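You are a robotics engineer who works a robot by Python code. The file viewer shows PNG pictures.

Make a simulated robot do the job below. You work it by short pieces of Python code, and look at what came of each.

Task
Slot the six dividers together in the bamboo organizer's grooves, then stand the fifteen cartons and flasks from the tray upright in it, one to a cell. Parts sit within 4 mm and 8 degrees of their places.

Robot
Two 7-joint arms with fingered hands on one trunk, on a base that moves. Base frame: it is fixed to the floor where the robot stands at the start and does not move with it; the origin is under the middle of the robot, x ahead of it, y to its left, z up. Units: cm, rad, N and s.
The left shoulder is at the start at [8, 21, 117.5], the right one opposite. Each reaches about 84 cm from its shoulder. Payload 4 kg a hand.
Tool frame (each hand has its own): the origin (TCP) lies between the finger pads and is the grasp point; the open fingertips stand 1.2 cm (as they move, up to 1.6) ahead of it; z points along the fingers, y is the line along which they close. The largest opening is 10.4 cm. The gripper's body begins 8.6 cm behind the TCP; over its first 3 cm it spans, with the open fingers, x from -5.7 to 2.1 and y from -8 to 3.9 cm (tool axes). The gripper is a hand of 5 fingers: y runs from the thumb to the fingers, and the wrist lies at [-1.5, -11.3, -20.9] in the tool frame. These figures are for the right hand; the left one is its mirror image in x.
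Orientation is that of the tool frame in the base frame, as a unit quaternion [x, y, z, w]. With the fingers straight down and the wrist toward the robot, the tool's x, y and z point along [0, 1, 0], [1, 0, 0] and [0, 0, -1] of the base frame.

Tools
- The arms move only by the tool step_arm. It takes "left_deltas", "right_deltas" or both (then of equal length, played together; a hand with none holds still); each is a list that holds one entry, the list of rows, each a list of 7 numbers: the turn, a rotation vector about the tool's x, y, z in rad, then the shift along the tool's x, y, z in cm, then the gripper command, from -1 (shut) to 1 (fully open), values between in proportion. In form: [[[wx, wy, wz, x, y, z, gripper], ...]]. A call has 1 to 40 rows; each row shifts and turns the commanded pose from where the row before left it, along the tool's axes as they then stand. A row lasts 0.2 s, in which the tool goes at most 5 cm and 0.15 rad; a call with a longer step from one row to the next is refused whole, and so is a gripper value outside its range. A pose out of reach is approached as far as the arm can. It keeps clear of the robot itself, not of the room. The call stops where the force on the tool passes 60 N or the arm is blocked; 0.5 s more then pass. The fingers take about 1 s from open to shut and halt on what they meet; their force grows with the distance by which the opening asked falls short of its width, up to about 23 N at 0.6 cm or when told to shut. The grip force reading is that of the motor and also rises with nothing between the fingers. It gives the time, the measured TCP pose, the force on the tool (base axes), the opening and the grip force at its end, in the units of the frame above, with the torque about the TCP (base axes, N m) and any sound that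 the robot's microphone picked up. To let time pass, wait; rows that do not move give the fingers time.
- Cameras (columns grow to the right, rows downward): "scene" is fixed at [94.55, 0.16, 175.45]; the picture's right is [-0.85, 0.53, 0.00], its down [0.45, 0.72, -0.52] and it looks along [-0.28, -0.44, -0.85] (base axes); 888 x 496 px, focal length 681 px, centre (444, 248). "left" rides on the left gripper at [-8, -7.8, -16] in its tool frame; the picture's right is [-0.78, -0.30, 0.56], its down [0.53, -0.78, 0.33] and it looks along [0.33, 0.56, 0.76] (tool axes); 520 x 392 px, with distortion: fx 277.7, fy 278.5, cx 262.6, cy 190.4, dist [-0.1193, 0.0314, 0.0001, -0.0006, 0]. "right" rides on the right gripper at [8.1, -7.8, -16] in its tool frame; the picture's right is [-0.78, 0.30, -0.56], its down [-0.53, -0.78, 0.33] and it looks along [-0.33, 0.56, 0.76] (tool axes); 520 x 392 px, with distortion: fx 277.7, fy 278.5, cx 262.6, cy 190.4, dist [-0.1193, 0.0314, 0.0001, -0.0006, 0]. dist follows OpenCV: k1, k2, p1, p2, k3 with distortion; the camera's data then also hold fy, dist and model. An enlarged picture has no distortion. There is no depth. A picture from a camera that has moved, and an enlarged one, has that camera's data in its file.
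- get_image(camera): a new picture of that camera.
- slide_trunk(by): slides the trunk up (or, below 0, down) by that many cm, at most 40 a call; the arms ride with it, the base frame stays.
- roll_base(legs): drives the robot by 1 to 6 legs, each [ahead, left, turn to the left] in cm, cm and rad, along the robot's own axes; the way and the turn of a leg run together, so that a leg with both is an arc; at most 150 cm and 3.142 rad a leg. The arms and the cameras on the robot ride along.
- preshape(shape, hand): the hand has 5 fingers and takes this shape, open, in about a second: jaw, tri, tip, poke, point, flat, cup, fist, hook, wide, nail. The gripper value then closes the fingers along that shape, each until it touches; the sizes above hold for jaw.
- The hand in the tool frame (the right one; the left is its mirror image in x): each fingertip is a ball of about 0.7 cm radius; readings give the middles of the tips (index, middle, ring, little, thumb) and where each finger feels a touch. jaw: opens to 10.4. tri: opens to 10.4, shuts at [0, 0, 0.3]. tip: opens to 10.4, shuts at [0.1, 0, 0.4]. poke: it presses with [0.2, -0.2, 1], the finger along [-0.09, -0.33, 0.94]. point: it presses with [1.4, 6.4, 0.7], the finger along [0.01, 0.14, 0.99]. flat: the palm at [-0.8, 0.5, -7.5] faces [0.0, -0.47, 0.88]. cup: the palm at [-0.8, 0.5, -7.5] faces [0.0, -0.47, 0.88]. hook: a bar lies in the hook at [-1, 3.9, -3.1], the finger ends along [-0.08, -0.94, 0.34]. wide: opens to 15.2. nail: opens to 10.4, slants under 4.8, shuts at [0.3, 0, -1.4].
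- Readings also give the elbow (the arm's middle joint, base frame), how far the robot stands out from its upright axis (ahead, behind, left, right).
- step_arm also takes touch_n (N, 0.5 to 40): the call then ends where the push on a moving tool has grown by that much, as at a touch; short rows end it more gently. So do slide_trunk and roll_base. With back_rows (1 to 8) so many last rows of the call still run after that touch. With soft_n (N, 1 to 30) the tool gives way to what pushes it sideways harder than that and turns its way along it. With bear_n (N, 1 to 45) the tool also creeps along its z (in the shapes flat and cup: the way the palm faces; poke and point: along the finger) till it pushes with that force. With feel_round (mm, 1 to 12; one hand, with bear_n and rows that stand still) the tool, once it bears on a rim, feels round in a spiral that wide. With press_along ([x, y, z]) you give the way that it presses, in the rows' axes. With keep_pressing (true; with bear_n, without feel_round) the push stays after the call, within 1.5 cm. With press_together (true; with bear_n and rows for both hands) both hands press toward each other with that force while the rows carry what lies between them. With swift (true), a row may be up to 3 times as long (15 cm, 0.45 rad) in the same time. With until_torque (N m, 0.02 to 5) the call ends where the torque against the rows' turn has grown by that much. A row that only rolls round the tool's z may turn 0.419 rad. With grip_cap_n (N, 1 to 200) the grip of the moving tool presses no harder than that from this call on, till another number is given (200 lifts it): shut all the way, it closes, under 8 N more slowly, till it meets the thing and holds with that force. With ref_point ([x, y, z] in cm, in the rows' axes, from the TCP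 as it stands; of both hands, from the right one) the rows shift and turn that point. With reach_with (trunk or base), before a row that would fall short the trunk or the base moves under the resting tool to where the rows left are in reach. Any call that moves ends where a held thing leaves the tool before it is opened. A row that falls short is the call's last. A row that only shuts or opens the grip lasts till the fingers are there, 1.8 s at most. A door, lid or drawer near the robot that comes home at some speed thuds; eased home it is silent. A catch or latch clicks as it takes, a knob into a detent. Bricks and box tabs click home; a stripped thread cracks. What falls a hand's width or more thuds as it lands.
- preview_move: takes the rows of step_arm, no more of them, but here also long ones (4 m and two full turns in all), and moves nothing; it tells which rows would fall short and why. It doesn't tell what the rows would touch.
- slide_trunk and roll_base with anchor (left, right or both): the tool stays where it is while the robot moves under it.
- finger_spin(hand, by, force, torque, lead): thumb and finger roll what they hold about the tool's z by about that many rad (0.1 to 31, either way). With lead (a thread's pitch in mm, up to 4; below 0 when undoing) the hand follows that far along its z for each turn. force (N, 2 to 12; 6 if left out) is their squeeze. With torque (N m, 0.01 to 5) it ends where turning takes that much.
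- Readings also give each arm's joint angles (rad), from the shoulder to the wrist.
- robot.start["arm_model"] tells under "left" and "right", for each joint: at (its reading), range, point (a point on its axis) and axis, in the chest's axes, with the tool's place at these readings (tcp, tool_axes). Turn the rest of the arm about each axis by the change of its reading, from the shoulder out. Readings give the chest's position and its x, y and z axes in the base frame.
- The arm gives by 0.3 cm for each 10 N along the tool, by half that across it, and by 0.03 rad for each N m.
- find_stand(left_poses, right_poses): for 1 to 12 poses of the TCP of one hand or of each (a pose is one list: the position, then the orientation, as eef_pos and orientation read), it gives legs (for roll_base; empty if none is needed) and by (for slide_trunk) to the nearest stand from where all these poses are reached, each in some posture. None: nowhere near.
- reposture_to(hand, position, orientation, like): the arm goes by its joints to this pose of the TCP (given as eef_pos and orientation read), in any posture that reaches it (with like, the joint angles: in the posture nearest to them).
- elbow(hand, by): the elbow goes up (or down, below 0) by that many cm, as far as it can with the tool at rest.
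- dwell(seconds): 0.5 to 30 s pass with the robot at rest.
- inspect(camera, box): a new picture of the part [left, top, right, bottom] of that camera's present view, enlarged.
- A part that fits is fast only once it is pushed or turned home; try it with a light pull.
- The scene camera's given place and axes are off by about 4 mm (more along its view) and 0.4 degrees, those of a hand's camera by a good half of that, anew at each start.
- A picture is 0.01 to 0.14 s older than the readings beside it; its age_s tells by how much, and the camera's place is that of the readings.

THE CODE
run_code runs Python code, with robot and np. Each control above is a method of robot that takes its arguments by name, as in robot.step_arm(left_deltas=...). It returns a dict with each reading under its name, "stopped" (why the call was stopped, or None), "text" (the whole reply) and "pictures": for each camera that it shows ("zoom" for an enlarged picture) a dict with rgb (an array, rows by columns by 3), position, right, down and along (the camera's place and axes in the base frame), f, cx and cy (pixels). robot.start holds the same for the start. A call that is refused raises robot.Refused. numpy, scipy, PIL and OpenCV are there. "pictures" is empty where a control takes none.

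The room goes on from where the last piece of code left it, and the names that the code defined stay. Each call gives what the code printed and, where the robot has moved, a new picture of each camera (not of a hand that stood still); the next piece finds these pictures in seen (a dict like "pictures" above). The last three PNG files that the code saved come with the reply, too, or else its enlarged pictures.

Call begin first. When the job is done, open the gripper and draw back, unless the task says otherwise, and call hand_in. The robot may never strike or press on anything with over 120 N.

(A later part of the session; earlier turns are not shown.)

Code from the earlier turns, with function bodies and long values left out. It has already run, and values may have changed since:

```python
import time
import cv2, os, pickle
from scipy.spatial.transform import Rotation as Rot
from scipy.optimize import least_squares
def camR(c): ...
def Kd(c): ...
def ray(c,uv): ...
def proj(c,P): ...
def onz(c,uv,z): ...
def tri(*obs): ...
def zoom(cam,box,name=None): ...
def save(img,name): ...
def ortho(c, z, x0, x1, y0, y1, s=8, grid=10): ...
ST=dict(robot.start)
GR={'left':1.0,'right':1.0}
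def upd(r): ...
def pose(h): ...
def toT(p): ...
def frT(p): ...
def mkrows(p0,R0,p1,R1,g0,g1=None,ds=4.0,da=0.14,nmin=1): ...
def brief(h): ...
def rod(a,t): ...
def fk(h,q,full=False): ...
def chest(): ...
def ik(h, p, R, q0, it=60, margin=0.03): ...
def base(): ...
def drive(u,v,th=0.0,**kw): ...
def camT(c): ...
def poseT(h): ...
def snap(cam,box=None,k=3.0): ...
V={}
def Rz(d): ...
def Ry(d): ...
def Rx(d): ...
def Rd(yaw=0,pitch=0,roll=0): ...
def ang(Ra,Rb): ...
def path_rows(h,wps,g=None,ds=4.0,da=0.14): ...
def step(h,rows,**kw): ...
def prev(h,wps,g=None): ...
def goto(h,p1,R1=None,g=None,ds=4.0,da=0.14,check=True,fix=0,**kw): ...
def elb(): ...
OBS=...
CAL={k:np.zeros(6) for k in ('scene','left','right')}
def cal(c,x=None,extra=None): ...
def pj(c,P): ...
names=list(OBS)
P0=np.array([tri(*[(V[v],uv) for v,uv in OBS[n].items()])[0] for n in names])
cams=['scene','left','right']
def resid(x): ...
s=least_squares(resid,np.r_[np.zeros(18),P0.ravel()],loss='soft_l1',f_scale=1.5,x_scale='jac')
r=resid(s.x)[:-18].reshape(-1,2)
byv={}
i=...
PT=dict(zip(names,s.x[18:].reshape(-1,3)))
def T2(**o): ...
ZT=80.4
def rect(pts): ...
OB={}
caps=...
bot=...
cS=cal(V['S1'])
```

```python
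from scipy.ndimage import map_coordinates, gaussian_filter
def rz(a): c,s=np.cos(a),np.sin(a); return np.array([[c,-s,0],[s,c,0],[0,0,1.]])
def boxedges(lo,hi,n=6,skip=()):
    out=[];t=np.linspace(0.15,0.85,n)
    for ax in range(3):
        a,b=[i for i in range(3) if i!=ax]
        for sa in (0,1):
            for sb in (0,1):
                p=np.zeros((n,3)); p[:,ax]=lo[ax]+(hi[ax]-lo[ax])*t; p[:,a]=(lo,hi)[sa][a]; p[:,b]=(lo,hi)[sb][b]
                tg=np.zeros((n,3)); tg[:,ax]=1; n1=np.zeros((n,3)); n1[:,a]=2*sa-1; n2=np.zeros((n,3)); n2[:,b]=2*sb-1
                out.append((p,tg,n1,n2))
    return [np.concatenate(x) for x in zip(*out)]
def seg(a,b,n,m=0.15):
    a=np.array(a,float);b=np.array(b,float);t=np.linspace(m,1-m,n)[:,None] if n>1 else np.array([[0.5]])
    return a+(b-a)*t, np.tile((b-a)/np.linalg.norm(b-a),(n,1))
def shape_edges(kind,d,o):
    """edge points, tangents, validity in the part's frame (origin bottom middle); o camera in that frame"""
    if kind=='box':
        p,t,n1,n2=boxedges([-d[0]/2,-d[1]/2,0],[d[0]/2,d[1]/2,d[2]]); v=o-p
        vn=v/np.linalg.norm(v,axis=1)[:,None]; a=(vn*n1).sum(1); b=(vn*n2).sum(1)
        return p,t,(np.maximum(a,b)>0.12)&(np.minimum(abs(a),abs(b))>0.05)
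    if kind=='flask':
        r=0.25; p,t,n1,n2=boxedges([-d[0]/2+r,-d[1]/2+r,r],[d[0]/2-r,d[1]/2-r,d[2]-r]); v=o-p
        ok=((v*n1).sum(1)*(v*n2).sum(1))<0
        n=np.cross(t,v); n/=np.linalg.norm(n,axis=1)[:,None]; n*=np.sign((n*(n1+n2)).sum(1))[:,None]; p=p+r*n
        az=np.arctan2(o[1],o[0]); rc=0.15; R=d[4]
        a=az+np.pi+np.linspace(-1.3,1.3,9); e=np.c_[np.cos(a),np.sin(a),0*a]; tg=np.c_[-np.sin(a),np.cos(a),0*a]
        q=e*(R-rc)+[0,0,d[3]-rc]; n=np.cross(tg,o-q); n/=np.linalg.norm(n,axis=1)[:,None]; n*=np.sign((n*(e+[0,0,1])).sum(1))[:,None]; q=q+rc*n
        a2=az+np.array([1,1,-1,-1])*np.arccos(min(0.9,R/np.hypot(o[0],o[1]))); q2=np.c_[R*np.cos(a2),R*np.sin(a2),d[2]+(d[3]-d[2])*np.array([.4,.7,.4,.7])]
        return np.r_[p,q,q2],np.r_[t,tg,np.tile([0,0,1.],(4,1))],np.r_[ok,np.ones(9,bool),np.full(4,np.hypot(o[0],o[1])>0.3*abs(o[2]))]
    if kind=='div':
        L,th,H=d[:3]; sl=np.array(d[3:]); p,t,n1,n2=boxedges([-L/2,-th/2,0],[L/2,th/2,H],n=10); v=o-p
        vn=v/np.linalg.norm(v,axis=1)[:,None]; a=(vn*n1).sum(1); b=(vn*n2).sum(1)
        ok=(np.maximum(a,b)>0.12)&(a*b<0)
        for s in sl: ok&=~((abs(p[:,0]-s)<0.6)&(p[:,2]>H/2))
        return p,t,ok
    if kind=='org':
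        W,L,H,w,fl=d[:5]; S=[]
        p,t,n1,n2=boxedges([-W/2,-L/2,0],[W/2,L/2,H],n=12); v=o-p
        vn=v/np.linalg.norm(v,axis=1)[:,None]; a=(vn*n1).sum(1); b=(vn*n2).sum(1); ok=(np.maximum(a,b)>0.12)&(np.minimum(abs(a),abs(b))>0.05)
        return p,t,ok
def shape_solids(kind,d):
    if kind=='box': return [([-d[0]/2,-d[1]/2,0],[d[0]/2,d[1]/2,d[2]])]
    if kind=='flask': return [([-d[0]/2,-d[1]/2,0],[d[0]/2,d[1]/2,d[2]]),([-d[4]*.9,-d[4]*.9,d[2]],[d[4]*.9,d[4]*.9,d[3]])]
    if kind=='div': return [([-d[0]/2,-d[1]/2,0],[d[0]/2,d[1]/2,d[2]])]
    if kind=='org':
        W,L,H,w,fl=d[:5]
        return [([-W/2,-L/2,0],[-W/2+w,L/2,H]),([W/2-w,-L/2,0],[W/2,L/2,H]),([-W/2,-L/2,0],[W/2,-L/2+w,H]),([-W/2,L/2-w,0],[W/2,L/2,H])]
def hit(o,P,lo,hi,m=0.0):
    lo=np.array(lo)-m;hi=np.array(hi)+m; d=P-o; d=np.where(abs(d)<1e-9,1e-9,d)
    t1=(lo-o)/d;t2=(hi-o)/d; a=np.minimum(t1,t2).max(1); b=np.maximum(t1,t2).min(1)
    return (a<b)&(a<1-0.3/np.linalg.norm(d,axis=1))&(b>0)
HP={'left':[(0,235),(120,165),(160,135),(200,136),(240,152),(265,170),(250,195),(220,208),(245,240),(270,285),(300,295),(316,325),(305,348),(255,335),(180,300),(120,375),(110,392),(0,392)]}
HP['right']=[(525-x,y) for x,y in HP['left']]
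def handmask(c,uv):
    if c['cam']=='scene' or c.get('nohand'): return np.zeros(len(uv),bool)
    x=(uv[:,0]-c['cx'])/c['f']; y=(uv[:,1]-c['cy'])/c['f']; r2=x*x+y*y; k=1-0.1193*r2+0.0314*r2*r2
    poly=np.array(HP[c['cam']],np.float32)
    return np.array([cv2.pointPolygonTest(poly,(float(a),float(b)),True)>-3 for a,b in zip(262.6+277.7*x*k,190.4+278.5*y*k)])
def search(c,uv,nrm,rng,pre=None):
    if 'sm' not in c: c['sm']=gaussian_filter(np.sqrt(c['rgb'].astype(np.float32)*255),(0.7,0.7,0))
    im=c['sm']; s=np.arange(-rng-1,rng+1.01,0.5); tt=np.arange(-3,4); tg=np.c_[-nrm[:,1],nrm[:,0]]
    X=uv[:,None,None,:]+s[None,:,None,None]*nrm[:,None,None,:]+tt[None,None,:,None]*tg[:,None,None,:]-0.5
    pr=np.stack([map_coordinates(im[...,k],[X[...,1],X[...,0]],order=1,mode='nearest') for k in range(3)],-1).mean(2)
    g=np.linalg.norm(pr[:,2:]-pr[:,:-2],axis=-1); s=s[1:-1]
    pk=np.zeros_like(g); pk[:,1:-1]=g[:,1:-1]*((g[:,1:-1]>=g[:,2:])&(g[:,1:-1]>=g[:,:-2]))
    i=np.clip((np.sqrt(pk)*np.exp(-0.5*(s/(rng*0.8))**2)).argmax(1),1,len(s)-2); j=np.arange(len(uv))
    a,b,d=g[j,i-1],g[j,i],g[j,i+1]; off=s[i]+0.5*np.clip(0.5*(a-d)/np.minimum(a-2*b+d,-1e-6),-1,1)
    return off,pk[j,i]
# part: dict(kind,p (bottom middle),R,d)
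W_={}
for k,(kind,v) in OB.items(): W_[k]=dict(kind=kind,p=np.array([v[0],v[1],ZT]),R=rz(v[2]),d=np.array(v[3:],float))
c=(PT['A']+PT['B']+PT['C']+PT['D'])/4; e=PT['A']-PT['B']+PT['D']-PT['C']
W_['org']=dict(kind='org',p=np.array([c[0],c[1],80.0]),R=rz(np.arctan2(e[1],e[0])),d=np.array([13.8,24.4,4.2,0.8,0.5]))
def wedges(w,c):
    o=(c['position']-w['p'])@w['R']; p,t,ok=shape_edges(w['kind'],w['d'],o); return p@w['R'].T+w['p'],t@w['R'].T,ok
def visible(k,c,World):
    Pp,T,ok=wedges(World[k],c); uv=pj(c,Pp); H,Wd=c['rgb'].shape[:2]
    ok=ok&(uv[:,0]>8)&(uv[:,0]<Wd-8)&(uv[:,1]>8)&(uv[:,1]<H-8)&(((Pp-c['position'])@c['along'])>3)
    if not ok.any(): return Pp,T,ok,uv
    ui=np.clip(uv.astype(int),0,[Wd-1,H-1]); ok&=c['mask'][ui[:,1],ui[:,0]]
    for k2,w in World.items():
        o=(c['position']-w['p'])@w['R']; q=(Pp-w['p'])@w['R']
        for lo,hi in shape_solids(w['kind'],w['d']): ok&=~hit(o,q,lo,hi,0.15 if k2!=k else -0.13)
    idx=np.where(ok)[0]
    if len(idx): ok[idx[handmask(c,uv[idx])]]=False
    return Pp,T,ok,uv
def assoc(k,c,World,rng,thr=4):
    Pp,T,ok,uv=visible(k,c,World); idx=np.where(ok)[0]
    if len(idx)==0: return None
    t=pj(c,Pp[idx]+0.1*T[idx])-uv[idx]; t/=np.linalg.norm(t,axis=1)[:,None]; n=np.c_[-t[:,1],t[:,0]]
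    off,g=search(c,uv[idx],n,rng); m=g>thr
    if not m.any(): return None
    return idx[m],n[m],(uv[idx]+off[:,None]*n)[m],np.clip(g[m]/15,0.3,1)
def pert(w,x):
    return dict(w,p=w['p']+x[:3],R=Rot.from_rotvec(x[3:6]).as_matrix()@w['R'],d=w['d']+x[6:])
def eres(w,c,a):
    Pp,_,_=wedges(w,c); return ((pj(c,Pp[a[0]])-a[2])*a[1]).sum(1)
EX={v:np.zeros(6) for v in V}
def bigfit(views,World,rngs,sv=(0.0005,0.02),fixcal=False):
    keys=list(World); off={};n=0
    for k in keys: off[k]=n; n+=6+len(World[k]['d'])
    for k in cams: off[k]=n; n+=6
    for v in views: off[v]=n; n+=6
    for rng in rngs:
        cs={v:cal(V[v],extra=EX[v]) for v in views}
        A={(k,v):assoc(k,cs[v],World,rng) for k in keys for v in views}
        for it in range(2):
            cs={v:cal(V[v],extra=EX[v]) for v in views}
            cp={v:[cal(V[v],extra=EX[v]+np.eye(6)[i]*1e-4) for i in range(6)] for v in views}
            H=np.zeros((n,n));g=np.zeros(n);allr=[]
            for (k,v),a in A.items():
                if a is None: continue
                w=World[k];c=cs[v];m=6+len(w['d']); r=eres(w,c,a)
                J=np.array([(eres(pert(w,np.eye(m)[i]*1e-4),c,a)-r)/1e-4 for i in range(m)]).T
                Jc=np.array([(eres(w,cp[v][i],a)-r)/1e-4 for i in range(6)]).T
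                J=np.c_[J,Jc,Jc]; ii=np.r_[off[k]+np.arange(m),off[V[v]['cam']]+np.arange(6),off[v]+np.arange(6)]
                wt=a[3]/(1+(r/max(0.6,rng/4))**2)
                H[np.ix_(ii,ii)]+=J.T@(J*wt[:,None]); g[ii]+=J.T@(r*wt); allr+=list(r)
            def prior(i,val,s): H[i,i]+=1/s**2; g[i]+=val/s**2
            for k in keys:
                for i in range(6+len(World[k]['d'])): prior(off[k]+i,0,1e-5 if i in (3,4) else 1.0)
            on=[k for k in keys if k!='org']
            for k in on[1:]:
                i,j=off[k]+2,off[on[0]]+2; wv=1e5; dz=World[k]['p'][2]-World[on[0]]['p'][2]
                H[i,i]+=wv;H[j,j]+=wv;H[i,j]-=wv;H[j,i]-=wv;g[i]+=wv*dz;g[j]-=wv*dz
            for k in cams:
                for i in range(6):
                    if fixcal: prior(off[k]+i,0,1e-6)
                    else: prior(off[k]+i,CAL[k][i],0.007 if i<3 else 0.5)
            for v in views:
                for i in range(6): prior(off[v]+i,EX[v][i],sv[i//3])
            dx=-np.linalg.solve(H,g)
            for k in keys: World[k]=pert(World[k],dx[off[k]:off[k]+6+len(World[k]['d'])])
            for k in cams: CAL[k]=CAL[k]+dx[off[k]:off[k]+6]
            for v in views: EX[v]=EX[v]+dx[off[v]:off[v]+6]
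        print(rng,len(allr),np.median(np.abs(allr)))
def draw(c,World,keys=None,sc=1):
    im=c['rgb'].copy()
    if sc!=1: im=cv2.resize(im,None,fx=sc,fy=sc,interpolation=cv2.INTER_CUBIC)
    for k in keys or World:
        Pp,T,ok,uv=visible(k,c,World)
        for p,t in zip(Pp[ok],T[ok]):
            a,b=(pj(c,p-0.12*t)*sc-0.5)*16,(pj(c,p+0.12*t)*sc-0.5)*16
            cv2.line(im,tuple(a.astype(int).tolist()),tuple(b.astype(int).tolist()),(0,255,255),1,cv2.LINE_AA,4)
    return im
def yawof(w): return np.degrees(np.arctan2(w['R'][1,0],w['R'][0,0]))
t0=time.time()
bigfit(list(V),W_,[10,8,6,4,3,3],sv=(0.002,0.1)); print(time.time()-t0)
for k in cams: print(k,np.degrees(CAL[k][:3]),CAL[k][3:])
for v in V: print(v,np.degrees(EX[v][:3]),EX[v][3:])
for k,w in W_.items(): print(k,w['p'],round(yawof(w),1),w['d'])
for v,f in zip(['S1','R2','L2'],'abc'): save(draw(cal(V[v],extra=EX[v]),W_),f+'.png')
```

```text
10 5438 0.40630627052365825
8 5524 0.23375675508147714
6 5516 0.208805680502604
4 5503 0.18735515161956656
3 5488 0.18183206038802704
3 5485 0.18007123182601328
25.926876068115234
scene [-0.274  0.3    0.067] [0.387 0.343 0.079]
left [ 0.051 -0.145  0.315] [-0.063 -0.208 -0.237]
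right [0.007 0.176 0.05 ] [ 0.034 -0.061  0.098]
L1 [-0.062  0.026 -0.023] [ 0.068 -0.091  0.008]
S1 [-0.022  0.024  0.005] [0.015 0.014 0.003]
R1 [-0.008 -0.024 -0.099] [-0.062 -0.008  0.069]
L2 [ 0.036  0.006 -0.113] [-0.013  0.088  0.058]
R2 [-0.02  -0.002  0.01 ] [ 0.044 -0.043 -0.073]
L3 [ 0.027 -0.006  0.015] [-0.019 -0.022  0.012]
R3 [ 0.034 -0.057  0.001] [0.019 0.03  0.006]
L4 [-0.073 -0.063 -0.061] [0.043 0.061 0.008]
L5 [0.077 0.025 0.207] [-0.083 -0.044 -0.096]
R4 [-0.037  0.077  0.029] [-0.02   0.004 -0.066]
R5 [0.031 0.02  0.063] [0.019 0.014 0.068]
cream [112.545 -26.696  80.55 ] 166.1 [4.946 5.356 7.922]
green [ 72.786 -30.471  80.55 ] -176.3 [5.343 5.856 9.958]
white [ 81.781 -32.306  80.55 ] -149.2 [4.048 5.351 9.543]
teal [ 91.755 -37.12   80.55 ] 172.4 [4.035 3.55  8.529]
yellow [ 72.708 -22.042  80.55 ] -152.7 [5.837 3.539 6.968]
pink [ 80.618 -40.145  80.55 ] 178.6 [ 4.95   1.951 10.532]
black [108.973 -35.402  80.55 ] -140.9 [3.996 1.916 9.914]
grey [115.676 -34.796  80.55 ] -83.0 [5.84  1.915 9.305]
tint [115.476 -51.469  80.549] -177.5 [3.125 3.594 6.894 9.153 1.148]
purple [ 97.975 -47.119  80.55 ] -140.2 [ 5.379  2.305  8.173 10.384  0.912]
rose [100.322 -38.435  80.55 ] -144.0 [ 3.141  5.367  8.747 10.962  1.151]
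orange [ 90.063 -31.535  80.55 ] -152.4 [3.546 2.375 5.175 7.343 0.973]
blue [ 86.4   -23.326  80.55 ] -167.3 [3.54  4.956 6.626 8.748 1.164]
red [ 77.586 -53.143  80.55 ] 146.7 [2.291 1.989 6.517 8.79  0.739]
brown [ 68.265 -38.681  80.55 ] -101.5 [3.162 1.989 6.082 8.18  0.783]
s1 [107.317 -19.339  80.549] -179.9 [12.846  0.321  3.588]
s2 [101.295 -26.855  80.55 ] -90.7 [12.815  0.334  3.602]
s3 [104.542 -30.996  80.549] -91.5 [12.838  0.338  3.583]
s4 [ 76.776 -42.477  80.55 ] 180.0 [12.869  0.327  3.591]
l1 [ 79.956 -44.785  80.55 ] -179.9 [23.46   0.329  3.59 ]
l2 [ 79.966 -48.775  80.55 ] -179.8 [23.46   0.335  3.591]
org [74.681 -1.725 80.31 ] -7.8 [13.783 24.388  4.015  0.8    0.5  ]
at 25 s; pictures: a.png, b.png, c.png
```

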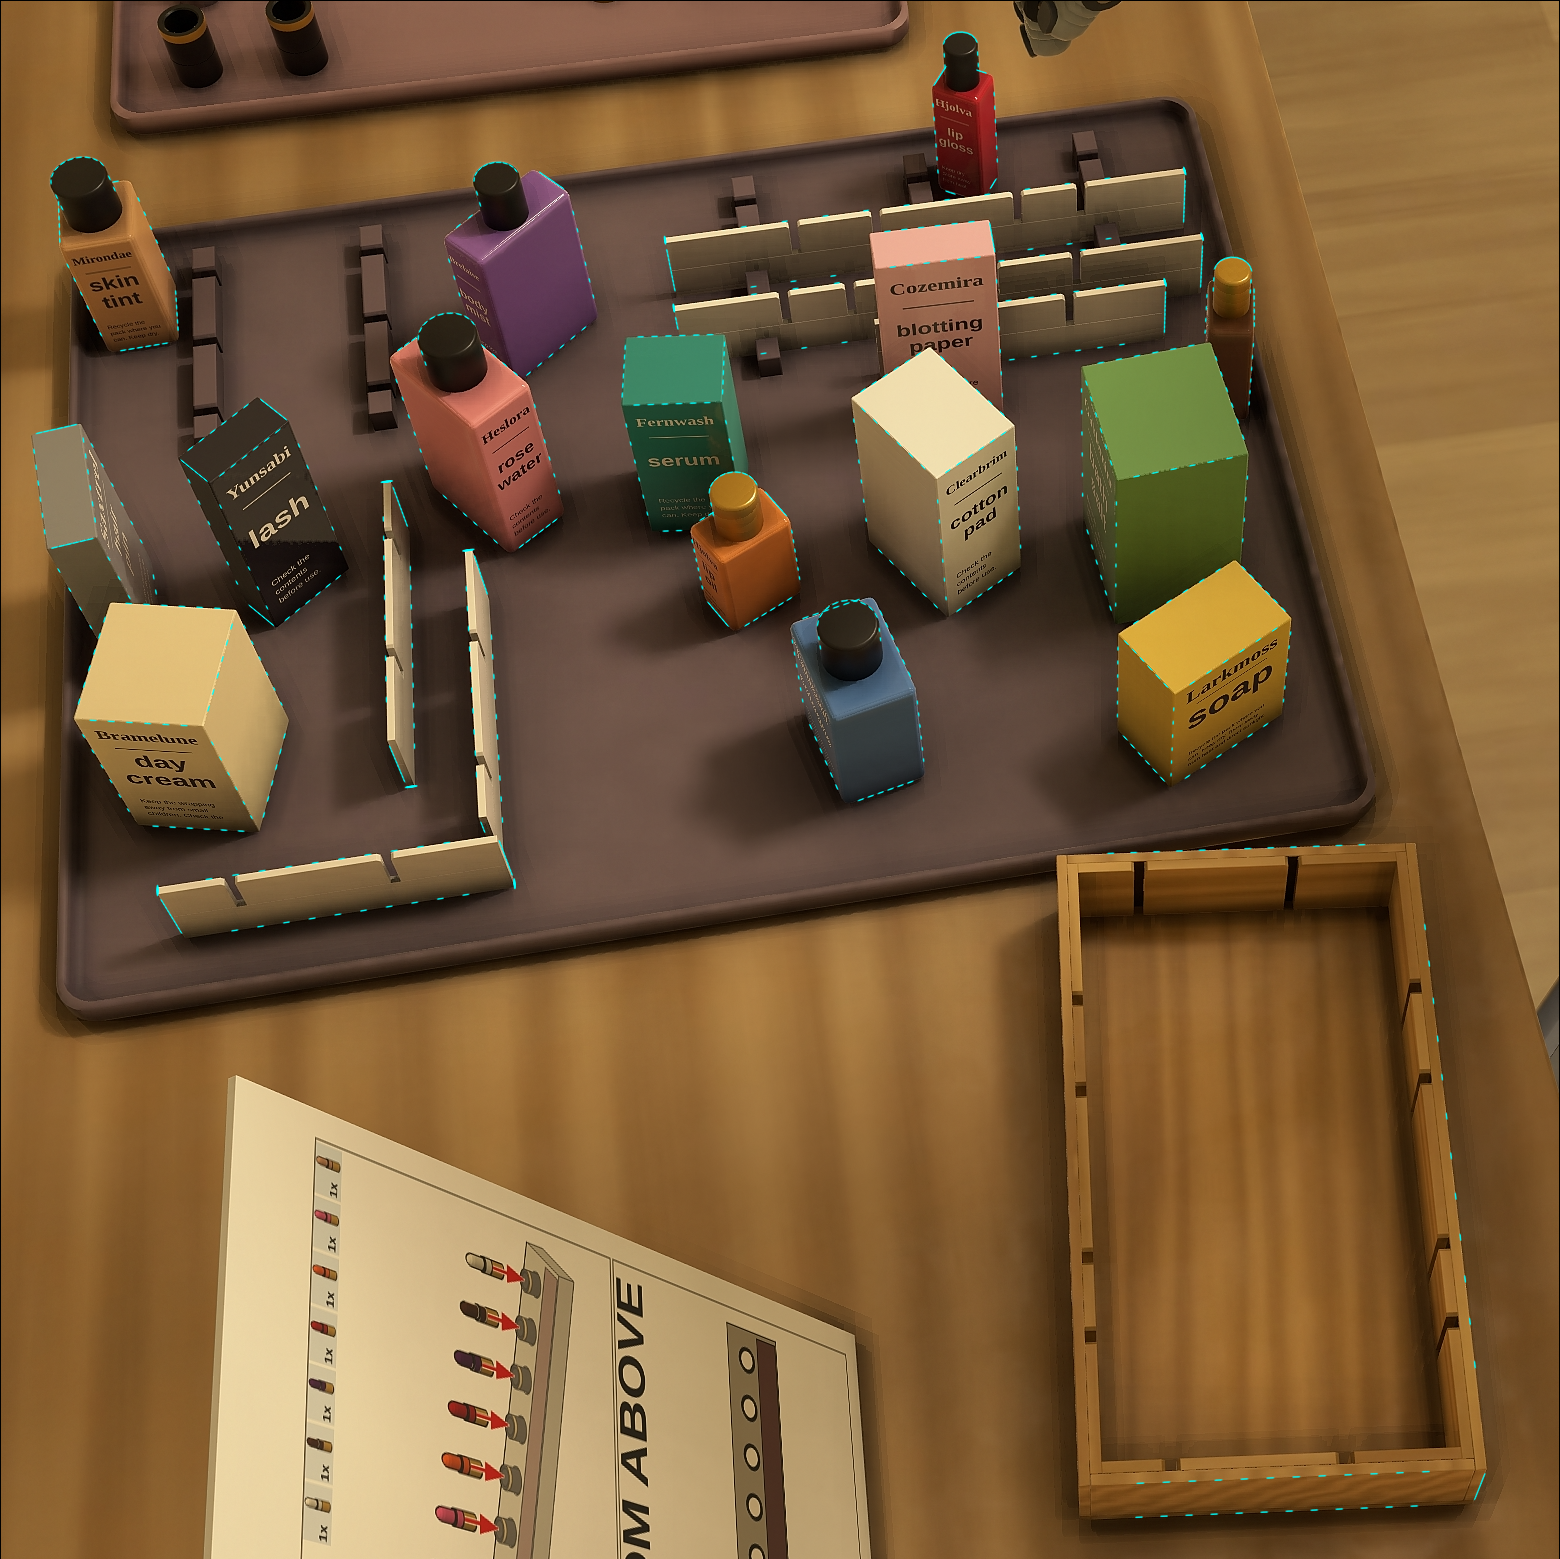

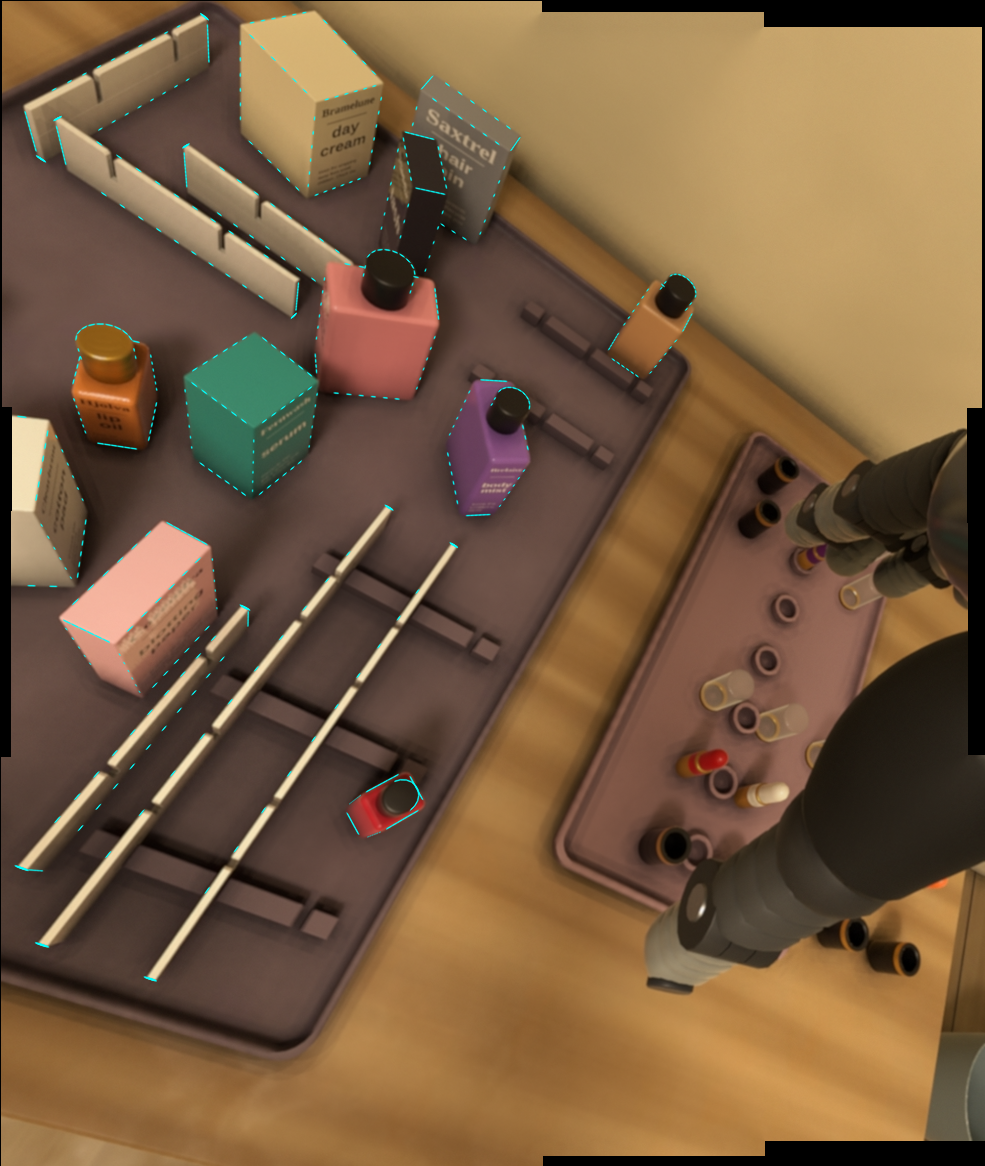

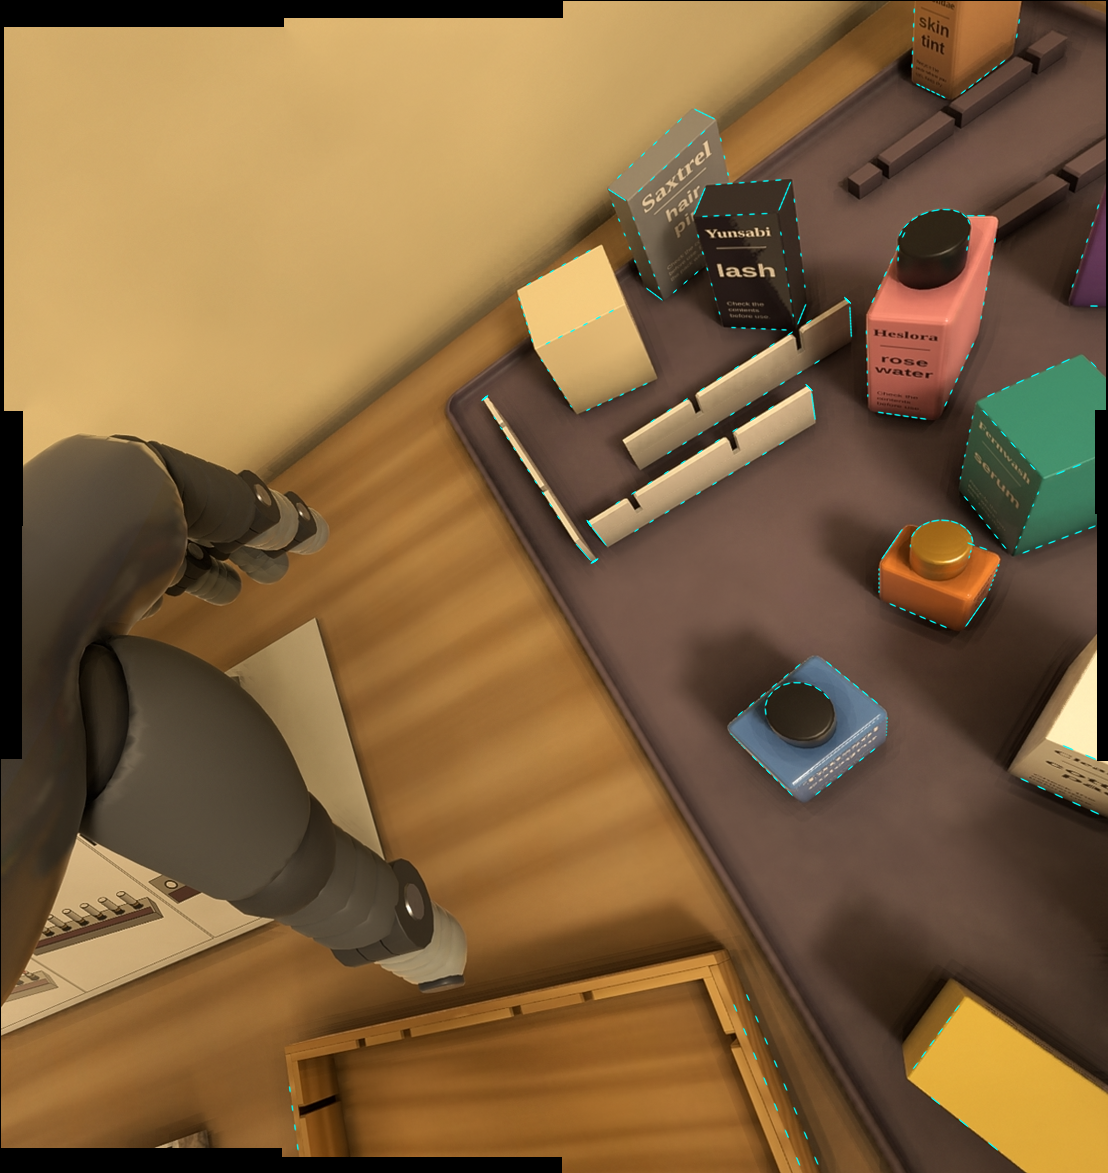

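```python
def rectify(c,o,ex,ey,xr,yr,s=40):
    xs=np.arange(xr[0],xr[1],1/s)+0.5/s; ys=np.arange(yr[1],yr[0],-1/s)-0.5/s
    X,Y=np.meshgrid(xs,ys); Pp=o+X[...,None]*ex+Y[...,None]*ey
    uv=(pj(c,Pp)-0.5).astype(np.float32)
    return cv2.remap(c['rgb'],uv[...,0],uv[...,1],cv2.INTER_CUBIC)
def cv_(v): return cal(V[v],extra=EX[v])
w=W_['org']; o=w['p']+[0,0,w['d'][2]]
ims=[rectify(cv_(v),o,w['R'][:,1],-w['R'][:,0],(-13,13),(-7.5,7.5),40) for v in ['S1','L3','L4','R5','L5','L1']]
save(np.vstack(ims[:3]),'a.png'); save(np.vstack(ims[3:]),'b.png')
ims=[]
for k,v in [('s1','S1'),('s1','R2'),('s2','R3'),('s2','L2'),('s3','L2'),('s4','S1'),('l1','S1'),('l2','S1'),('l1','L1')]:
    w=W_[k]; c=cv_(v); sg=np.sign((c['position']-w['p'])@w['R'][:,1])
    ims.append(rectify(c,w['p']+sg*0.16*w['R'][:,1],w['R'][:,0],w['R'][:,2],(-12.5,12.5),(-0.3,4.2),40))
save(np.vstack(ims),'c.png')
```

```text
at 25 s; pictures: a.png, b.png, c.png
```

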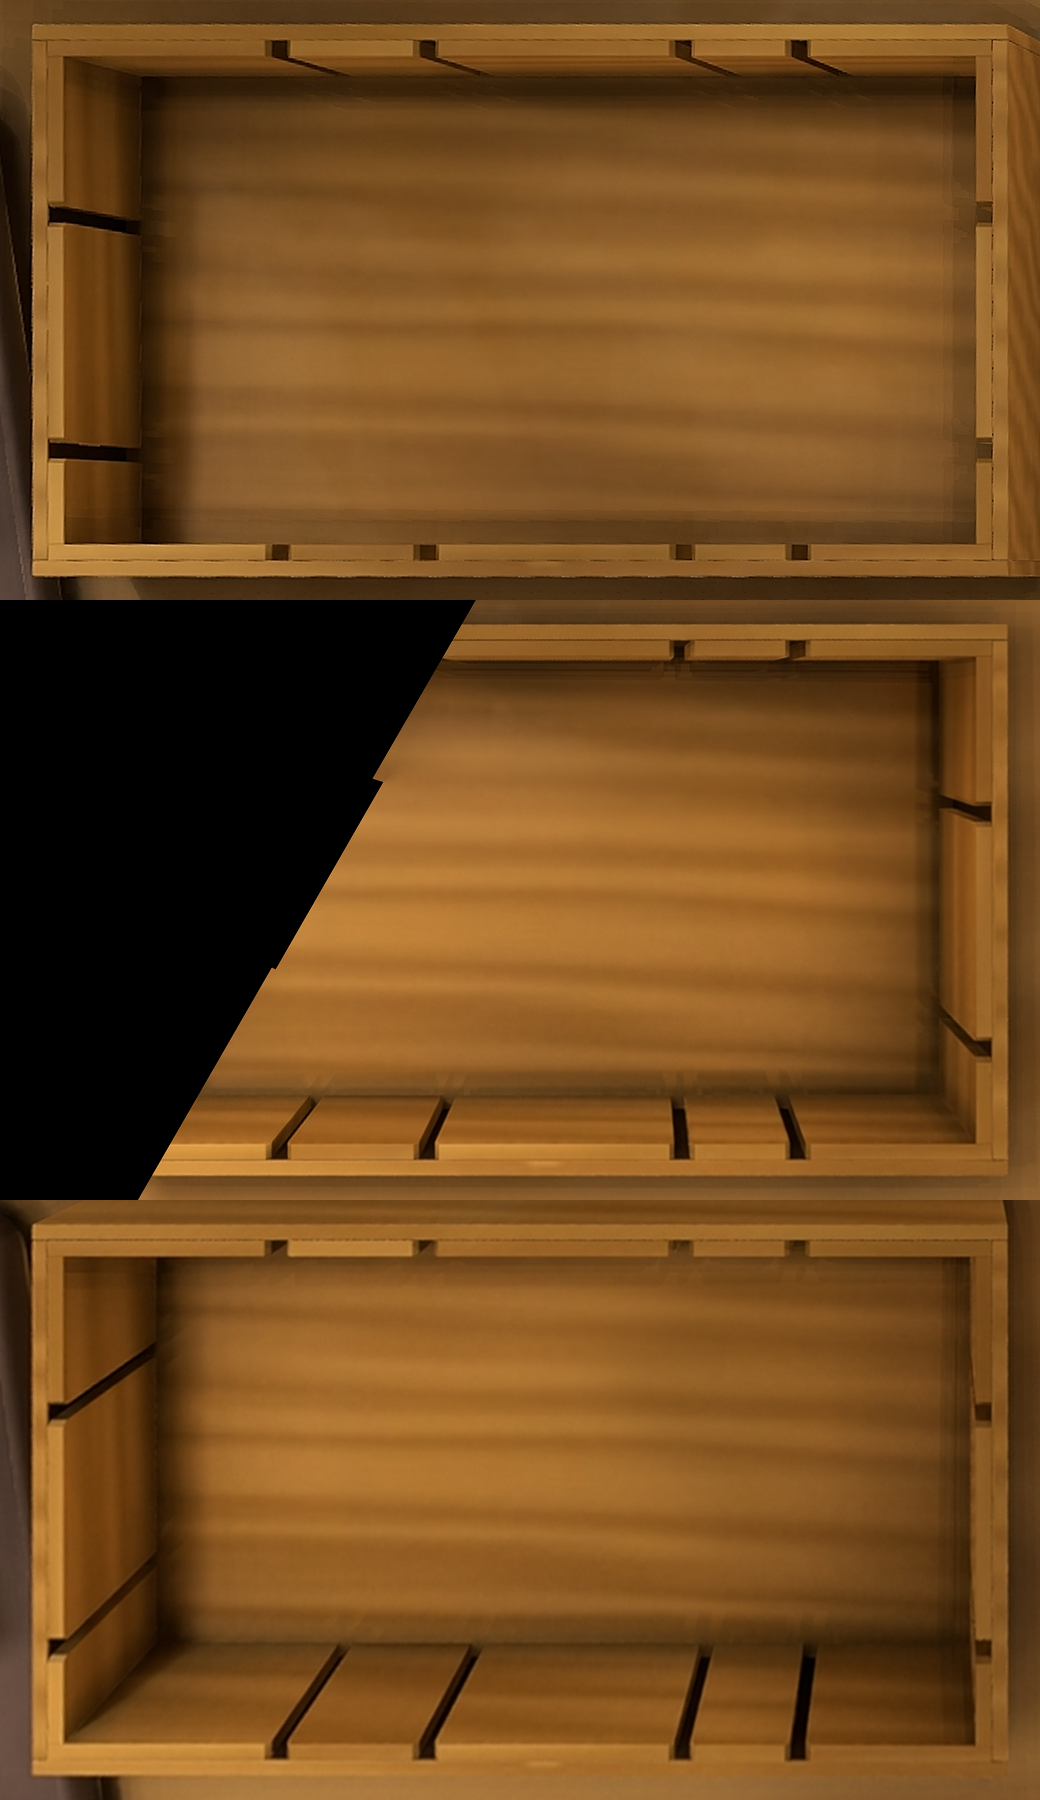

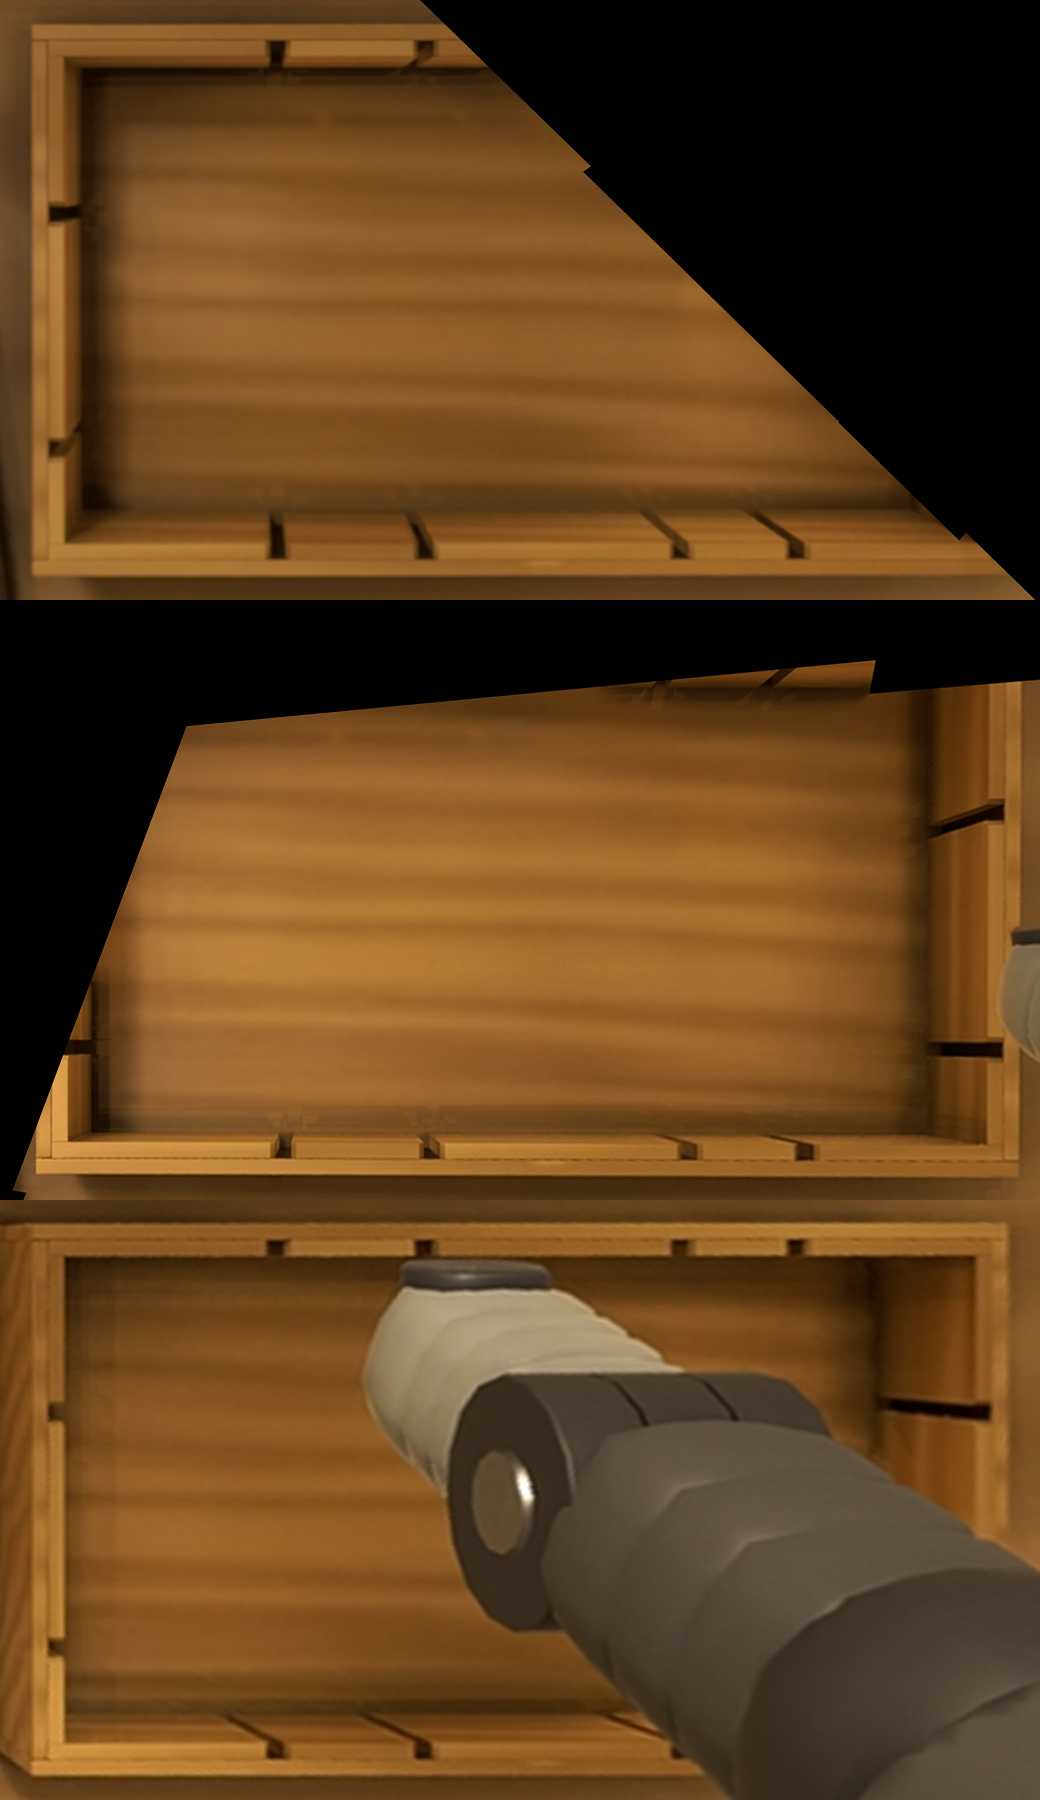

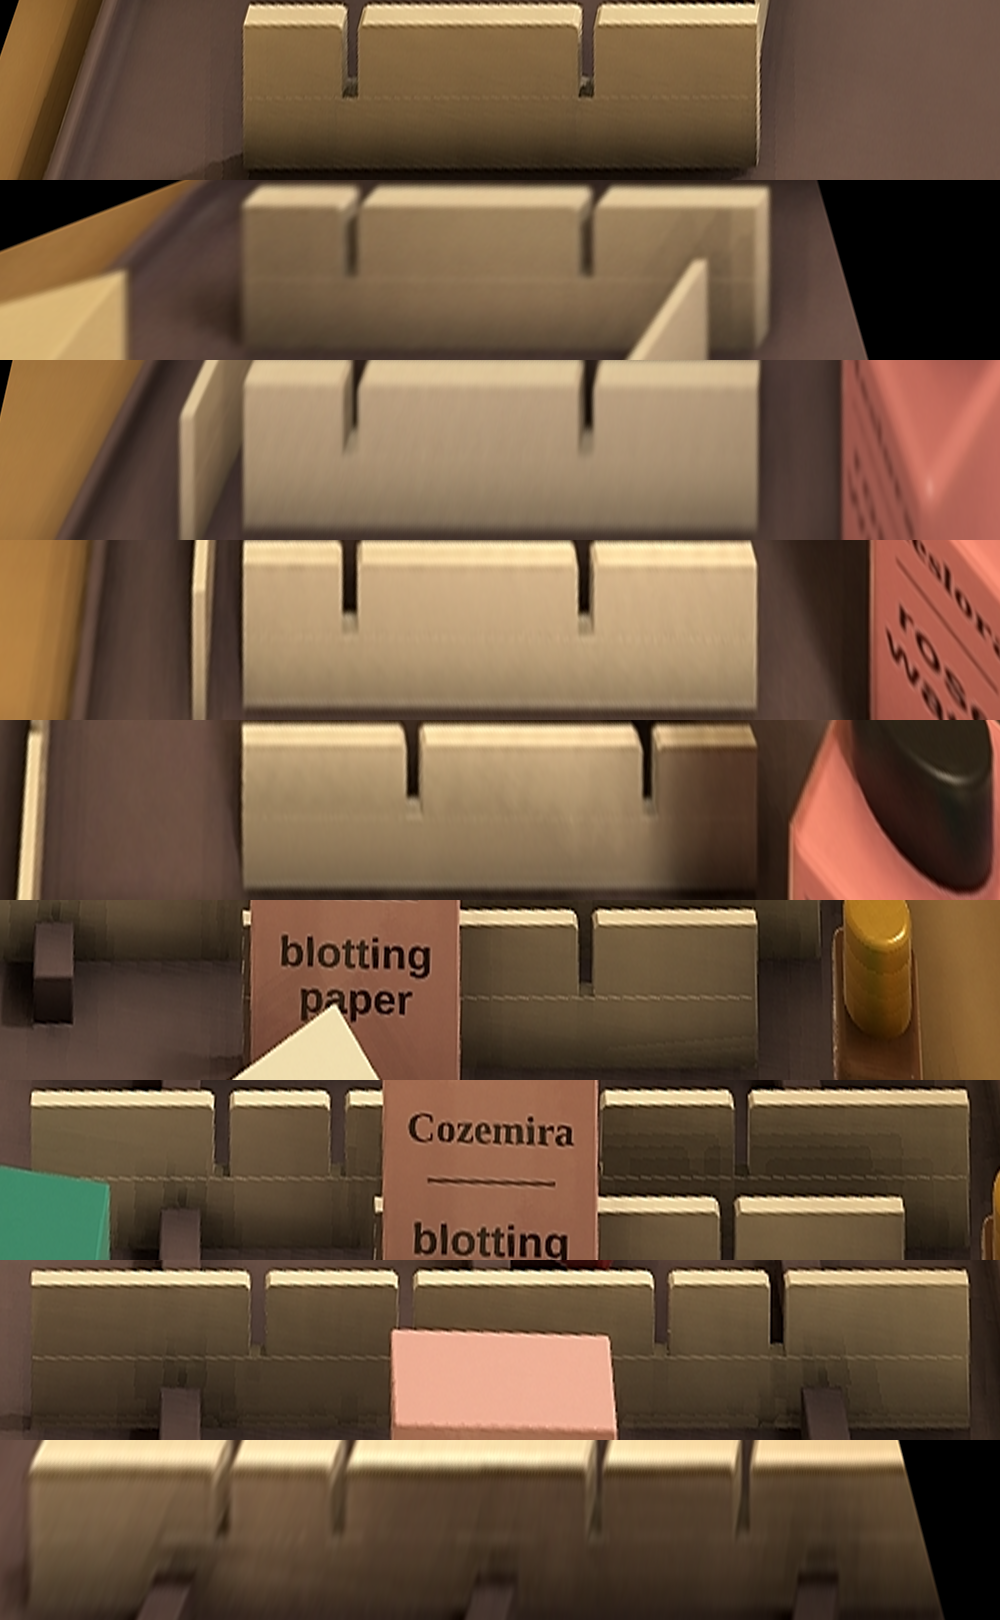

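```python
GX=[-2.17,3.72]; GY=[-6.06,-2.36,4.02,6.93]
def normdiv(k,flip):
    w=W_[k]
    if flip: w['R']=w['R']@rz(np.pi)
    w['d']=np.array([12.83,0.32,3.59]+GX) if k[0]=='s' else np.array([23.45,0.32,3.59]+GY)
for k,f in dict(s1=1,s2=1,s3=0,s4=1,l1=1,l2=0).items(): normdiv(k,f); print(k,yawof(W_[k]))
goto('left',[66,24,108],Rd(0)); print(elb())
pH=np.array([84,-16,112.]); RH=Rd(0,0,-51); print(RH)
if RH[2,0]<0: RH=Rd(0,0,51)
goto('right',pH,RH); print(elb(),ST['right_joint angles'])
def grip(h,g,n=1,**kw):
    r=step(h,[[0,0,0,0,0,0,float(g)]]*n,**kw); print('grip',h,'w=%.2f f=%.1f'%(ST[h+'_gripper_width'],ST[h+'_grip_force']),ST[h+'_fingertips']); return r
def lookat(cam,Pt,half,k=None):
    """one enlarged picture around a table-frame point; half = half height in cm"""
    c=camT(robot.get_image(camera=cam)['pictures'][cam]); uv=proj(c,Pt); d=np.linalg.norm(Pt-c['position'])
    W,H=(888,496) if cam=='scene' else (520,392); hh=min(H/2,half*c['f']/d); hw=hh*W/H
    x=np.clip(uv[0],hw,W-hw); y=np.clip(uv[1],hh,H-hh)
    z=camT(zoom(cam,[x-hw,y-hh,x+hw,y+hh])); z['cam']=cam; z['mask']=np.ones((H,W),bool); return z
def toolview(h,c,ax,s=25,rng=((-10,10),(-14,3))):
    p,R=poseT(h); ex=R[:,ax]; im=rectify(c,p,ex,-R[:,2],rng[0],(-rng[1][1],-rng[1][0]),s)
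    for a in range(int(rng[0][0]),int(rng[0][1])+1):
        for b in range(int(rng[1][0]),int(rng[1][1])+1):
            cv2.circle(im,(int((a-rng[0][0])*s),int((b-rng[1][0])*s)),2 if a*b==0 else 1,(0,255,255),-1)
    return im
ims=[]
for sh in ['jaw','tri','tip']:
    upd(robot.preshape(shape=sh,hand='right')); GR['right']=1; row=[]
    for g in (0.0,-0.6,-0.95):
        grip('right',g); p,R=poseT('right'); c=cal(lookat('scene',p-5*R[:,2],10)); row.append(toolview('right',c,1))
    ims.append(np.hstack(row))
save(np.vstack(ims),'a.png')
```

```text
s1 0.09114414799259615
s2 89.30825671423231
s3 -91.53701949049214
s4 -0.0007124921965945433
l1 0.11123324701493517
l2 -179.842915742375
left at [ 65.97  23.7  108.05] err [-0.03 -0.3   0.05] 0.42deg F=[-0.2  0.2  0.2] w=10.37
{'left': array([ 66.,  -1., 120.]), 'right': array([ 61., -44., 112.])}
[[ 0.     1.     0.   ]
 [ 0.629  0.    -0.777]
 [-0.777  0.    -0.629]]
right at [ 83.85 -16.15 111.97] err [-0.15 -0.15 -0.03] 0.64deg F=[-1.  -0.5  0.1] w=10.38
{'left': array([ 66.,  -1., 120.]), 'right': array([ 53., -47., 105.])} [0.559, 0.684, -0.859, 1.796, 0.834, -1.154, 0.911]
grip right w=5.05 f=0.2 [[0.66, 3.32, 0.39], [-1.13, 3.3, 0.46], [-2.71, 3.38, 0.06], [-4.25, 3.54, -1.25], [0.01, -3.32, 0.29]]
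grip right w=2.03 f=0.1 [[0.65, 1.21, 0.17], [-1.15, 1.52, 0.3], [-2.75, 1.84, -0.12], [-4.25, 1.95, -1.23], [0.07, -0.76, 0.02]]
grip right w=0.30 f=0.0 [[0.56, 0.76, 0.36], [-1.07, 0.94, 0.36], [-2.7, 0.86, 0.05], [-4.24, 1.17, -1.22], [0.06, -0.84, 0.19]]
grip right w=5.12 f=0.1 [[0.85, 3.33, 0.42], [-0.91, 3.3, 0.42], [-2.49, -0.71, -5.54], [-3.57, -0.82, -6.22], [0.02, -3.26, 0.32]]
grip right w=1.97 f=0.0 [[0.82, 1.8, 0.38], [-0.84, 1.69, 0.35], [-2.49, -0.71, -5.54], [-3.74, -0.78, -6.12], [0.01, -1.86, 0.26]]
grip right w=0.10 f=0.0 [[0.86, 0.88, 0.54], [-0.94, 0.91, 0.36], [-2.52, -0.7, -5.51], [-3.68, -0.78, -6.17], [0.07, -0.9, 0.31]]
grip right w=5.13 f=0.1 [[-0.02, 3.34, 0.42], [-0.87, -0.41, -4.67], [-2.52, -0.71, -5.49], [-3.62, -0.86, -6.01], [-0.01, -3.36, 0.34]]
grip right w=1.85 f=0.0 [[-0.04, 1.71, 0.44], [-0.87, -0.41, -4.67], [-2.52, -0.71, -5.49], [-3.59, -0.87, -6.22], [0.0, -1.79, 0.24]]
grip right w=0.34 f=0.1 [[0.3, 0.41, 0.34], [-0.88, -0.42, -5.07], [-2.57, -0.72, -5.88], [-3.58, -0.83, -6.38], [-0.01, -0.64, 0.16]]
at 45 s; pictures: scene, right, left, a.png
```

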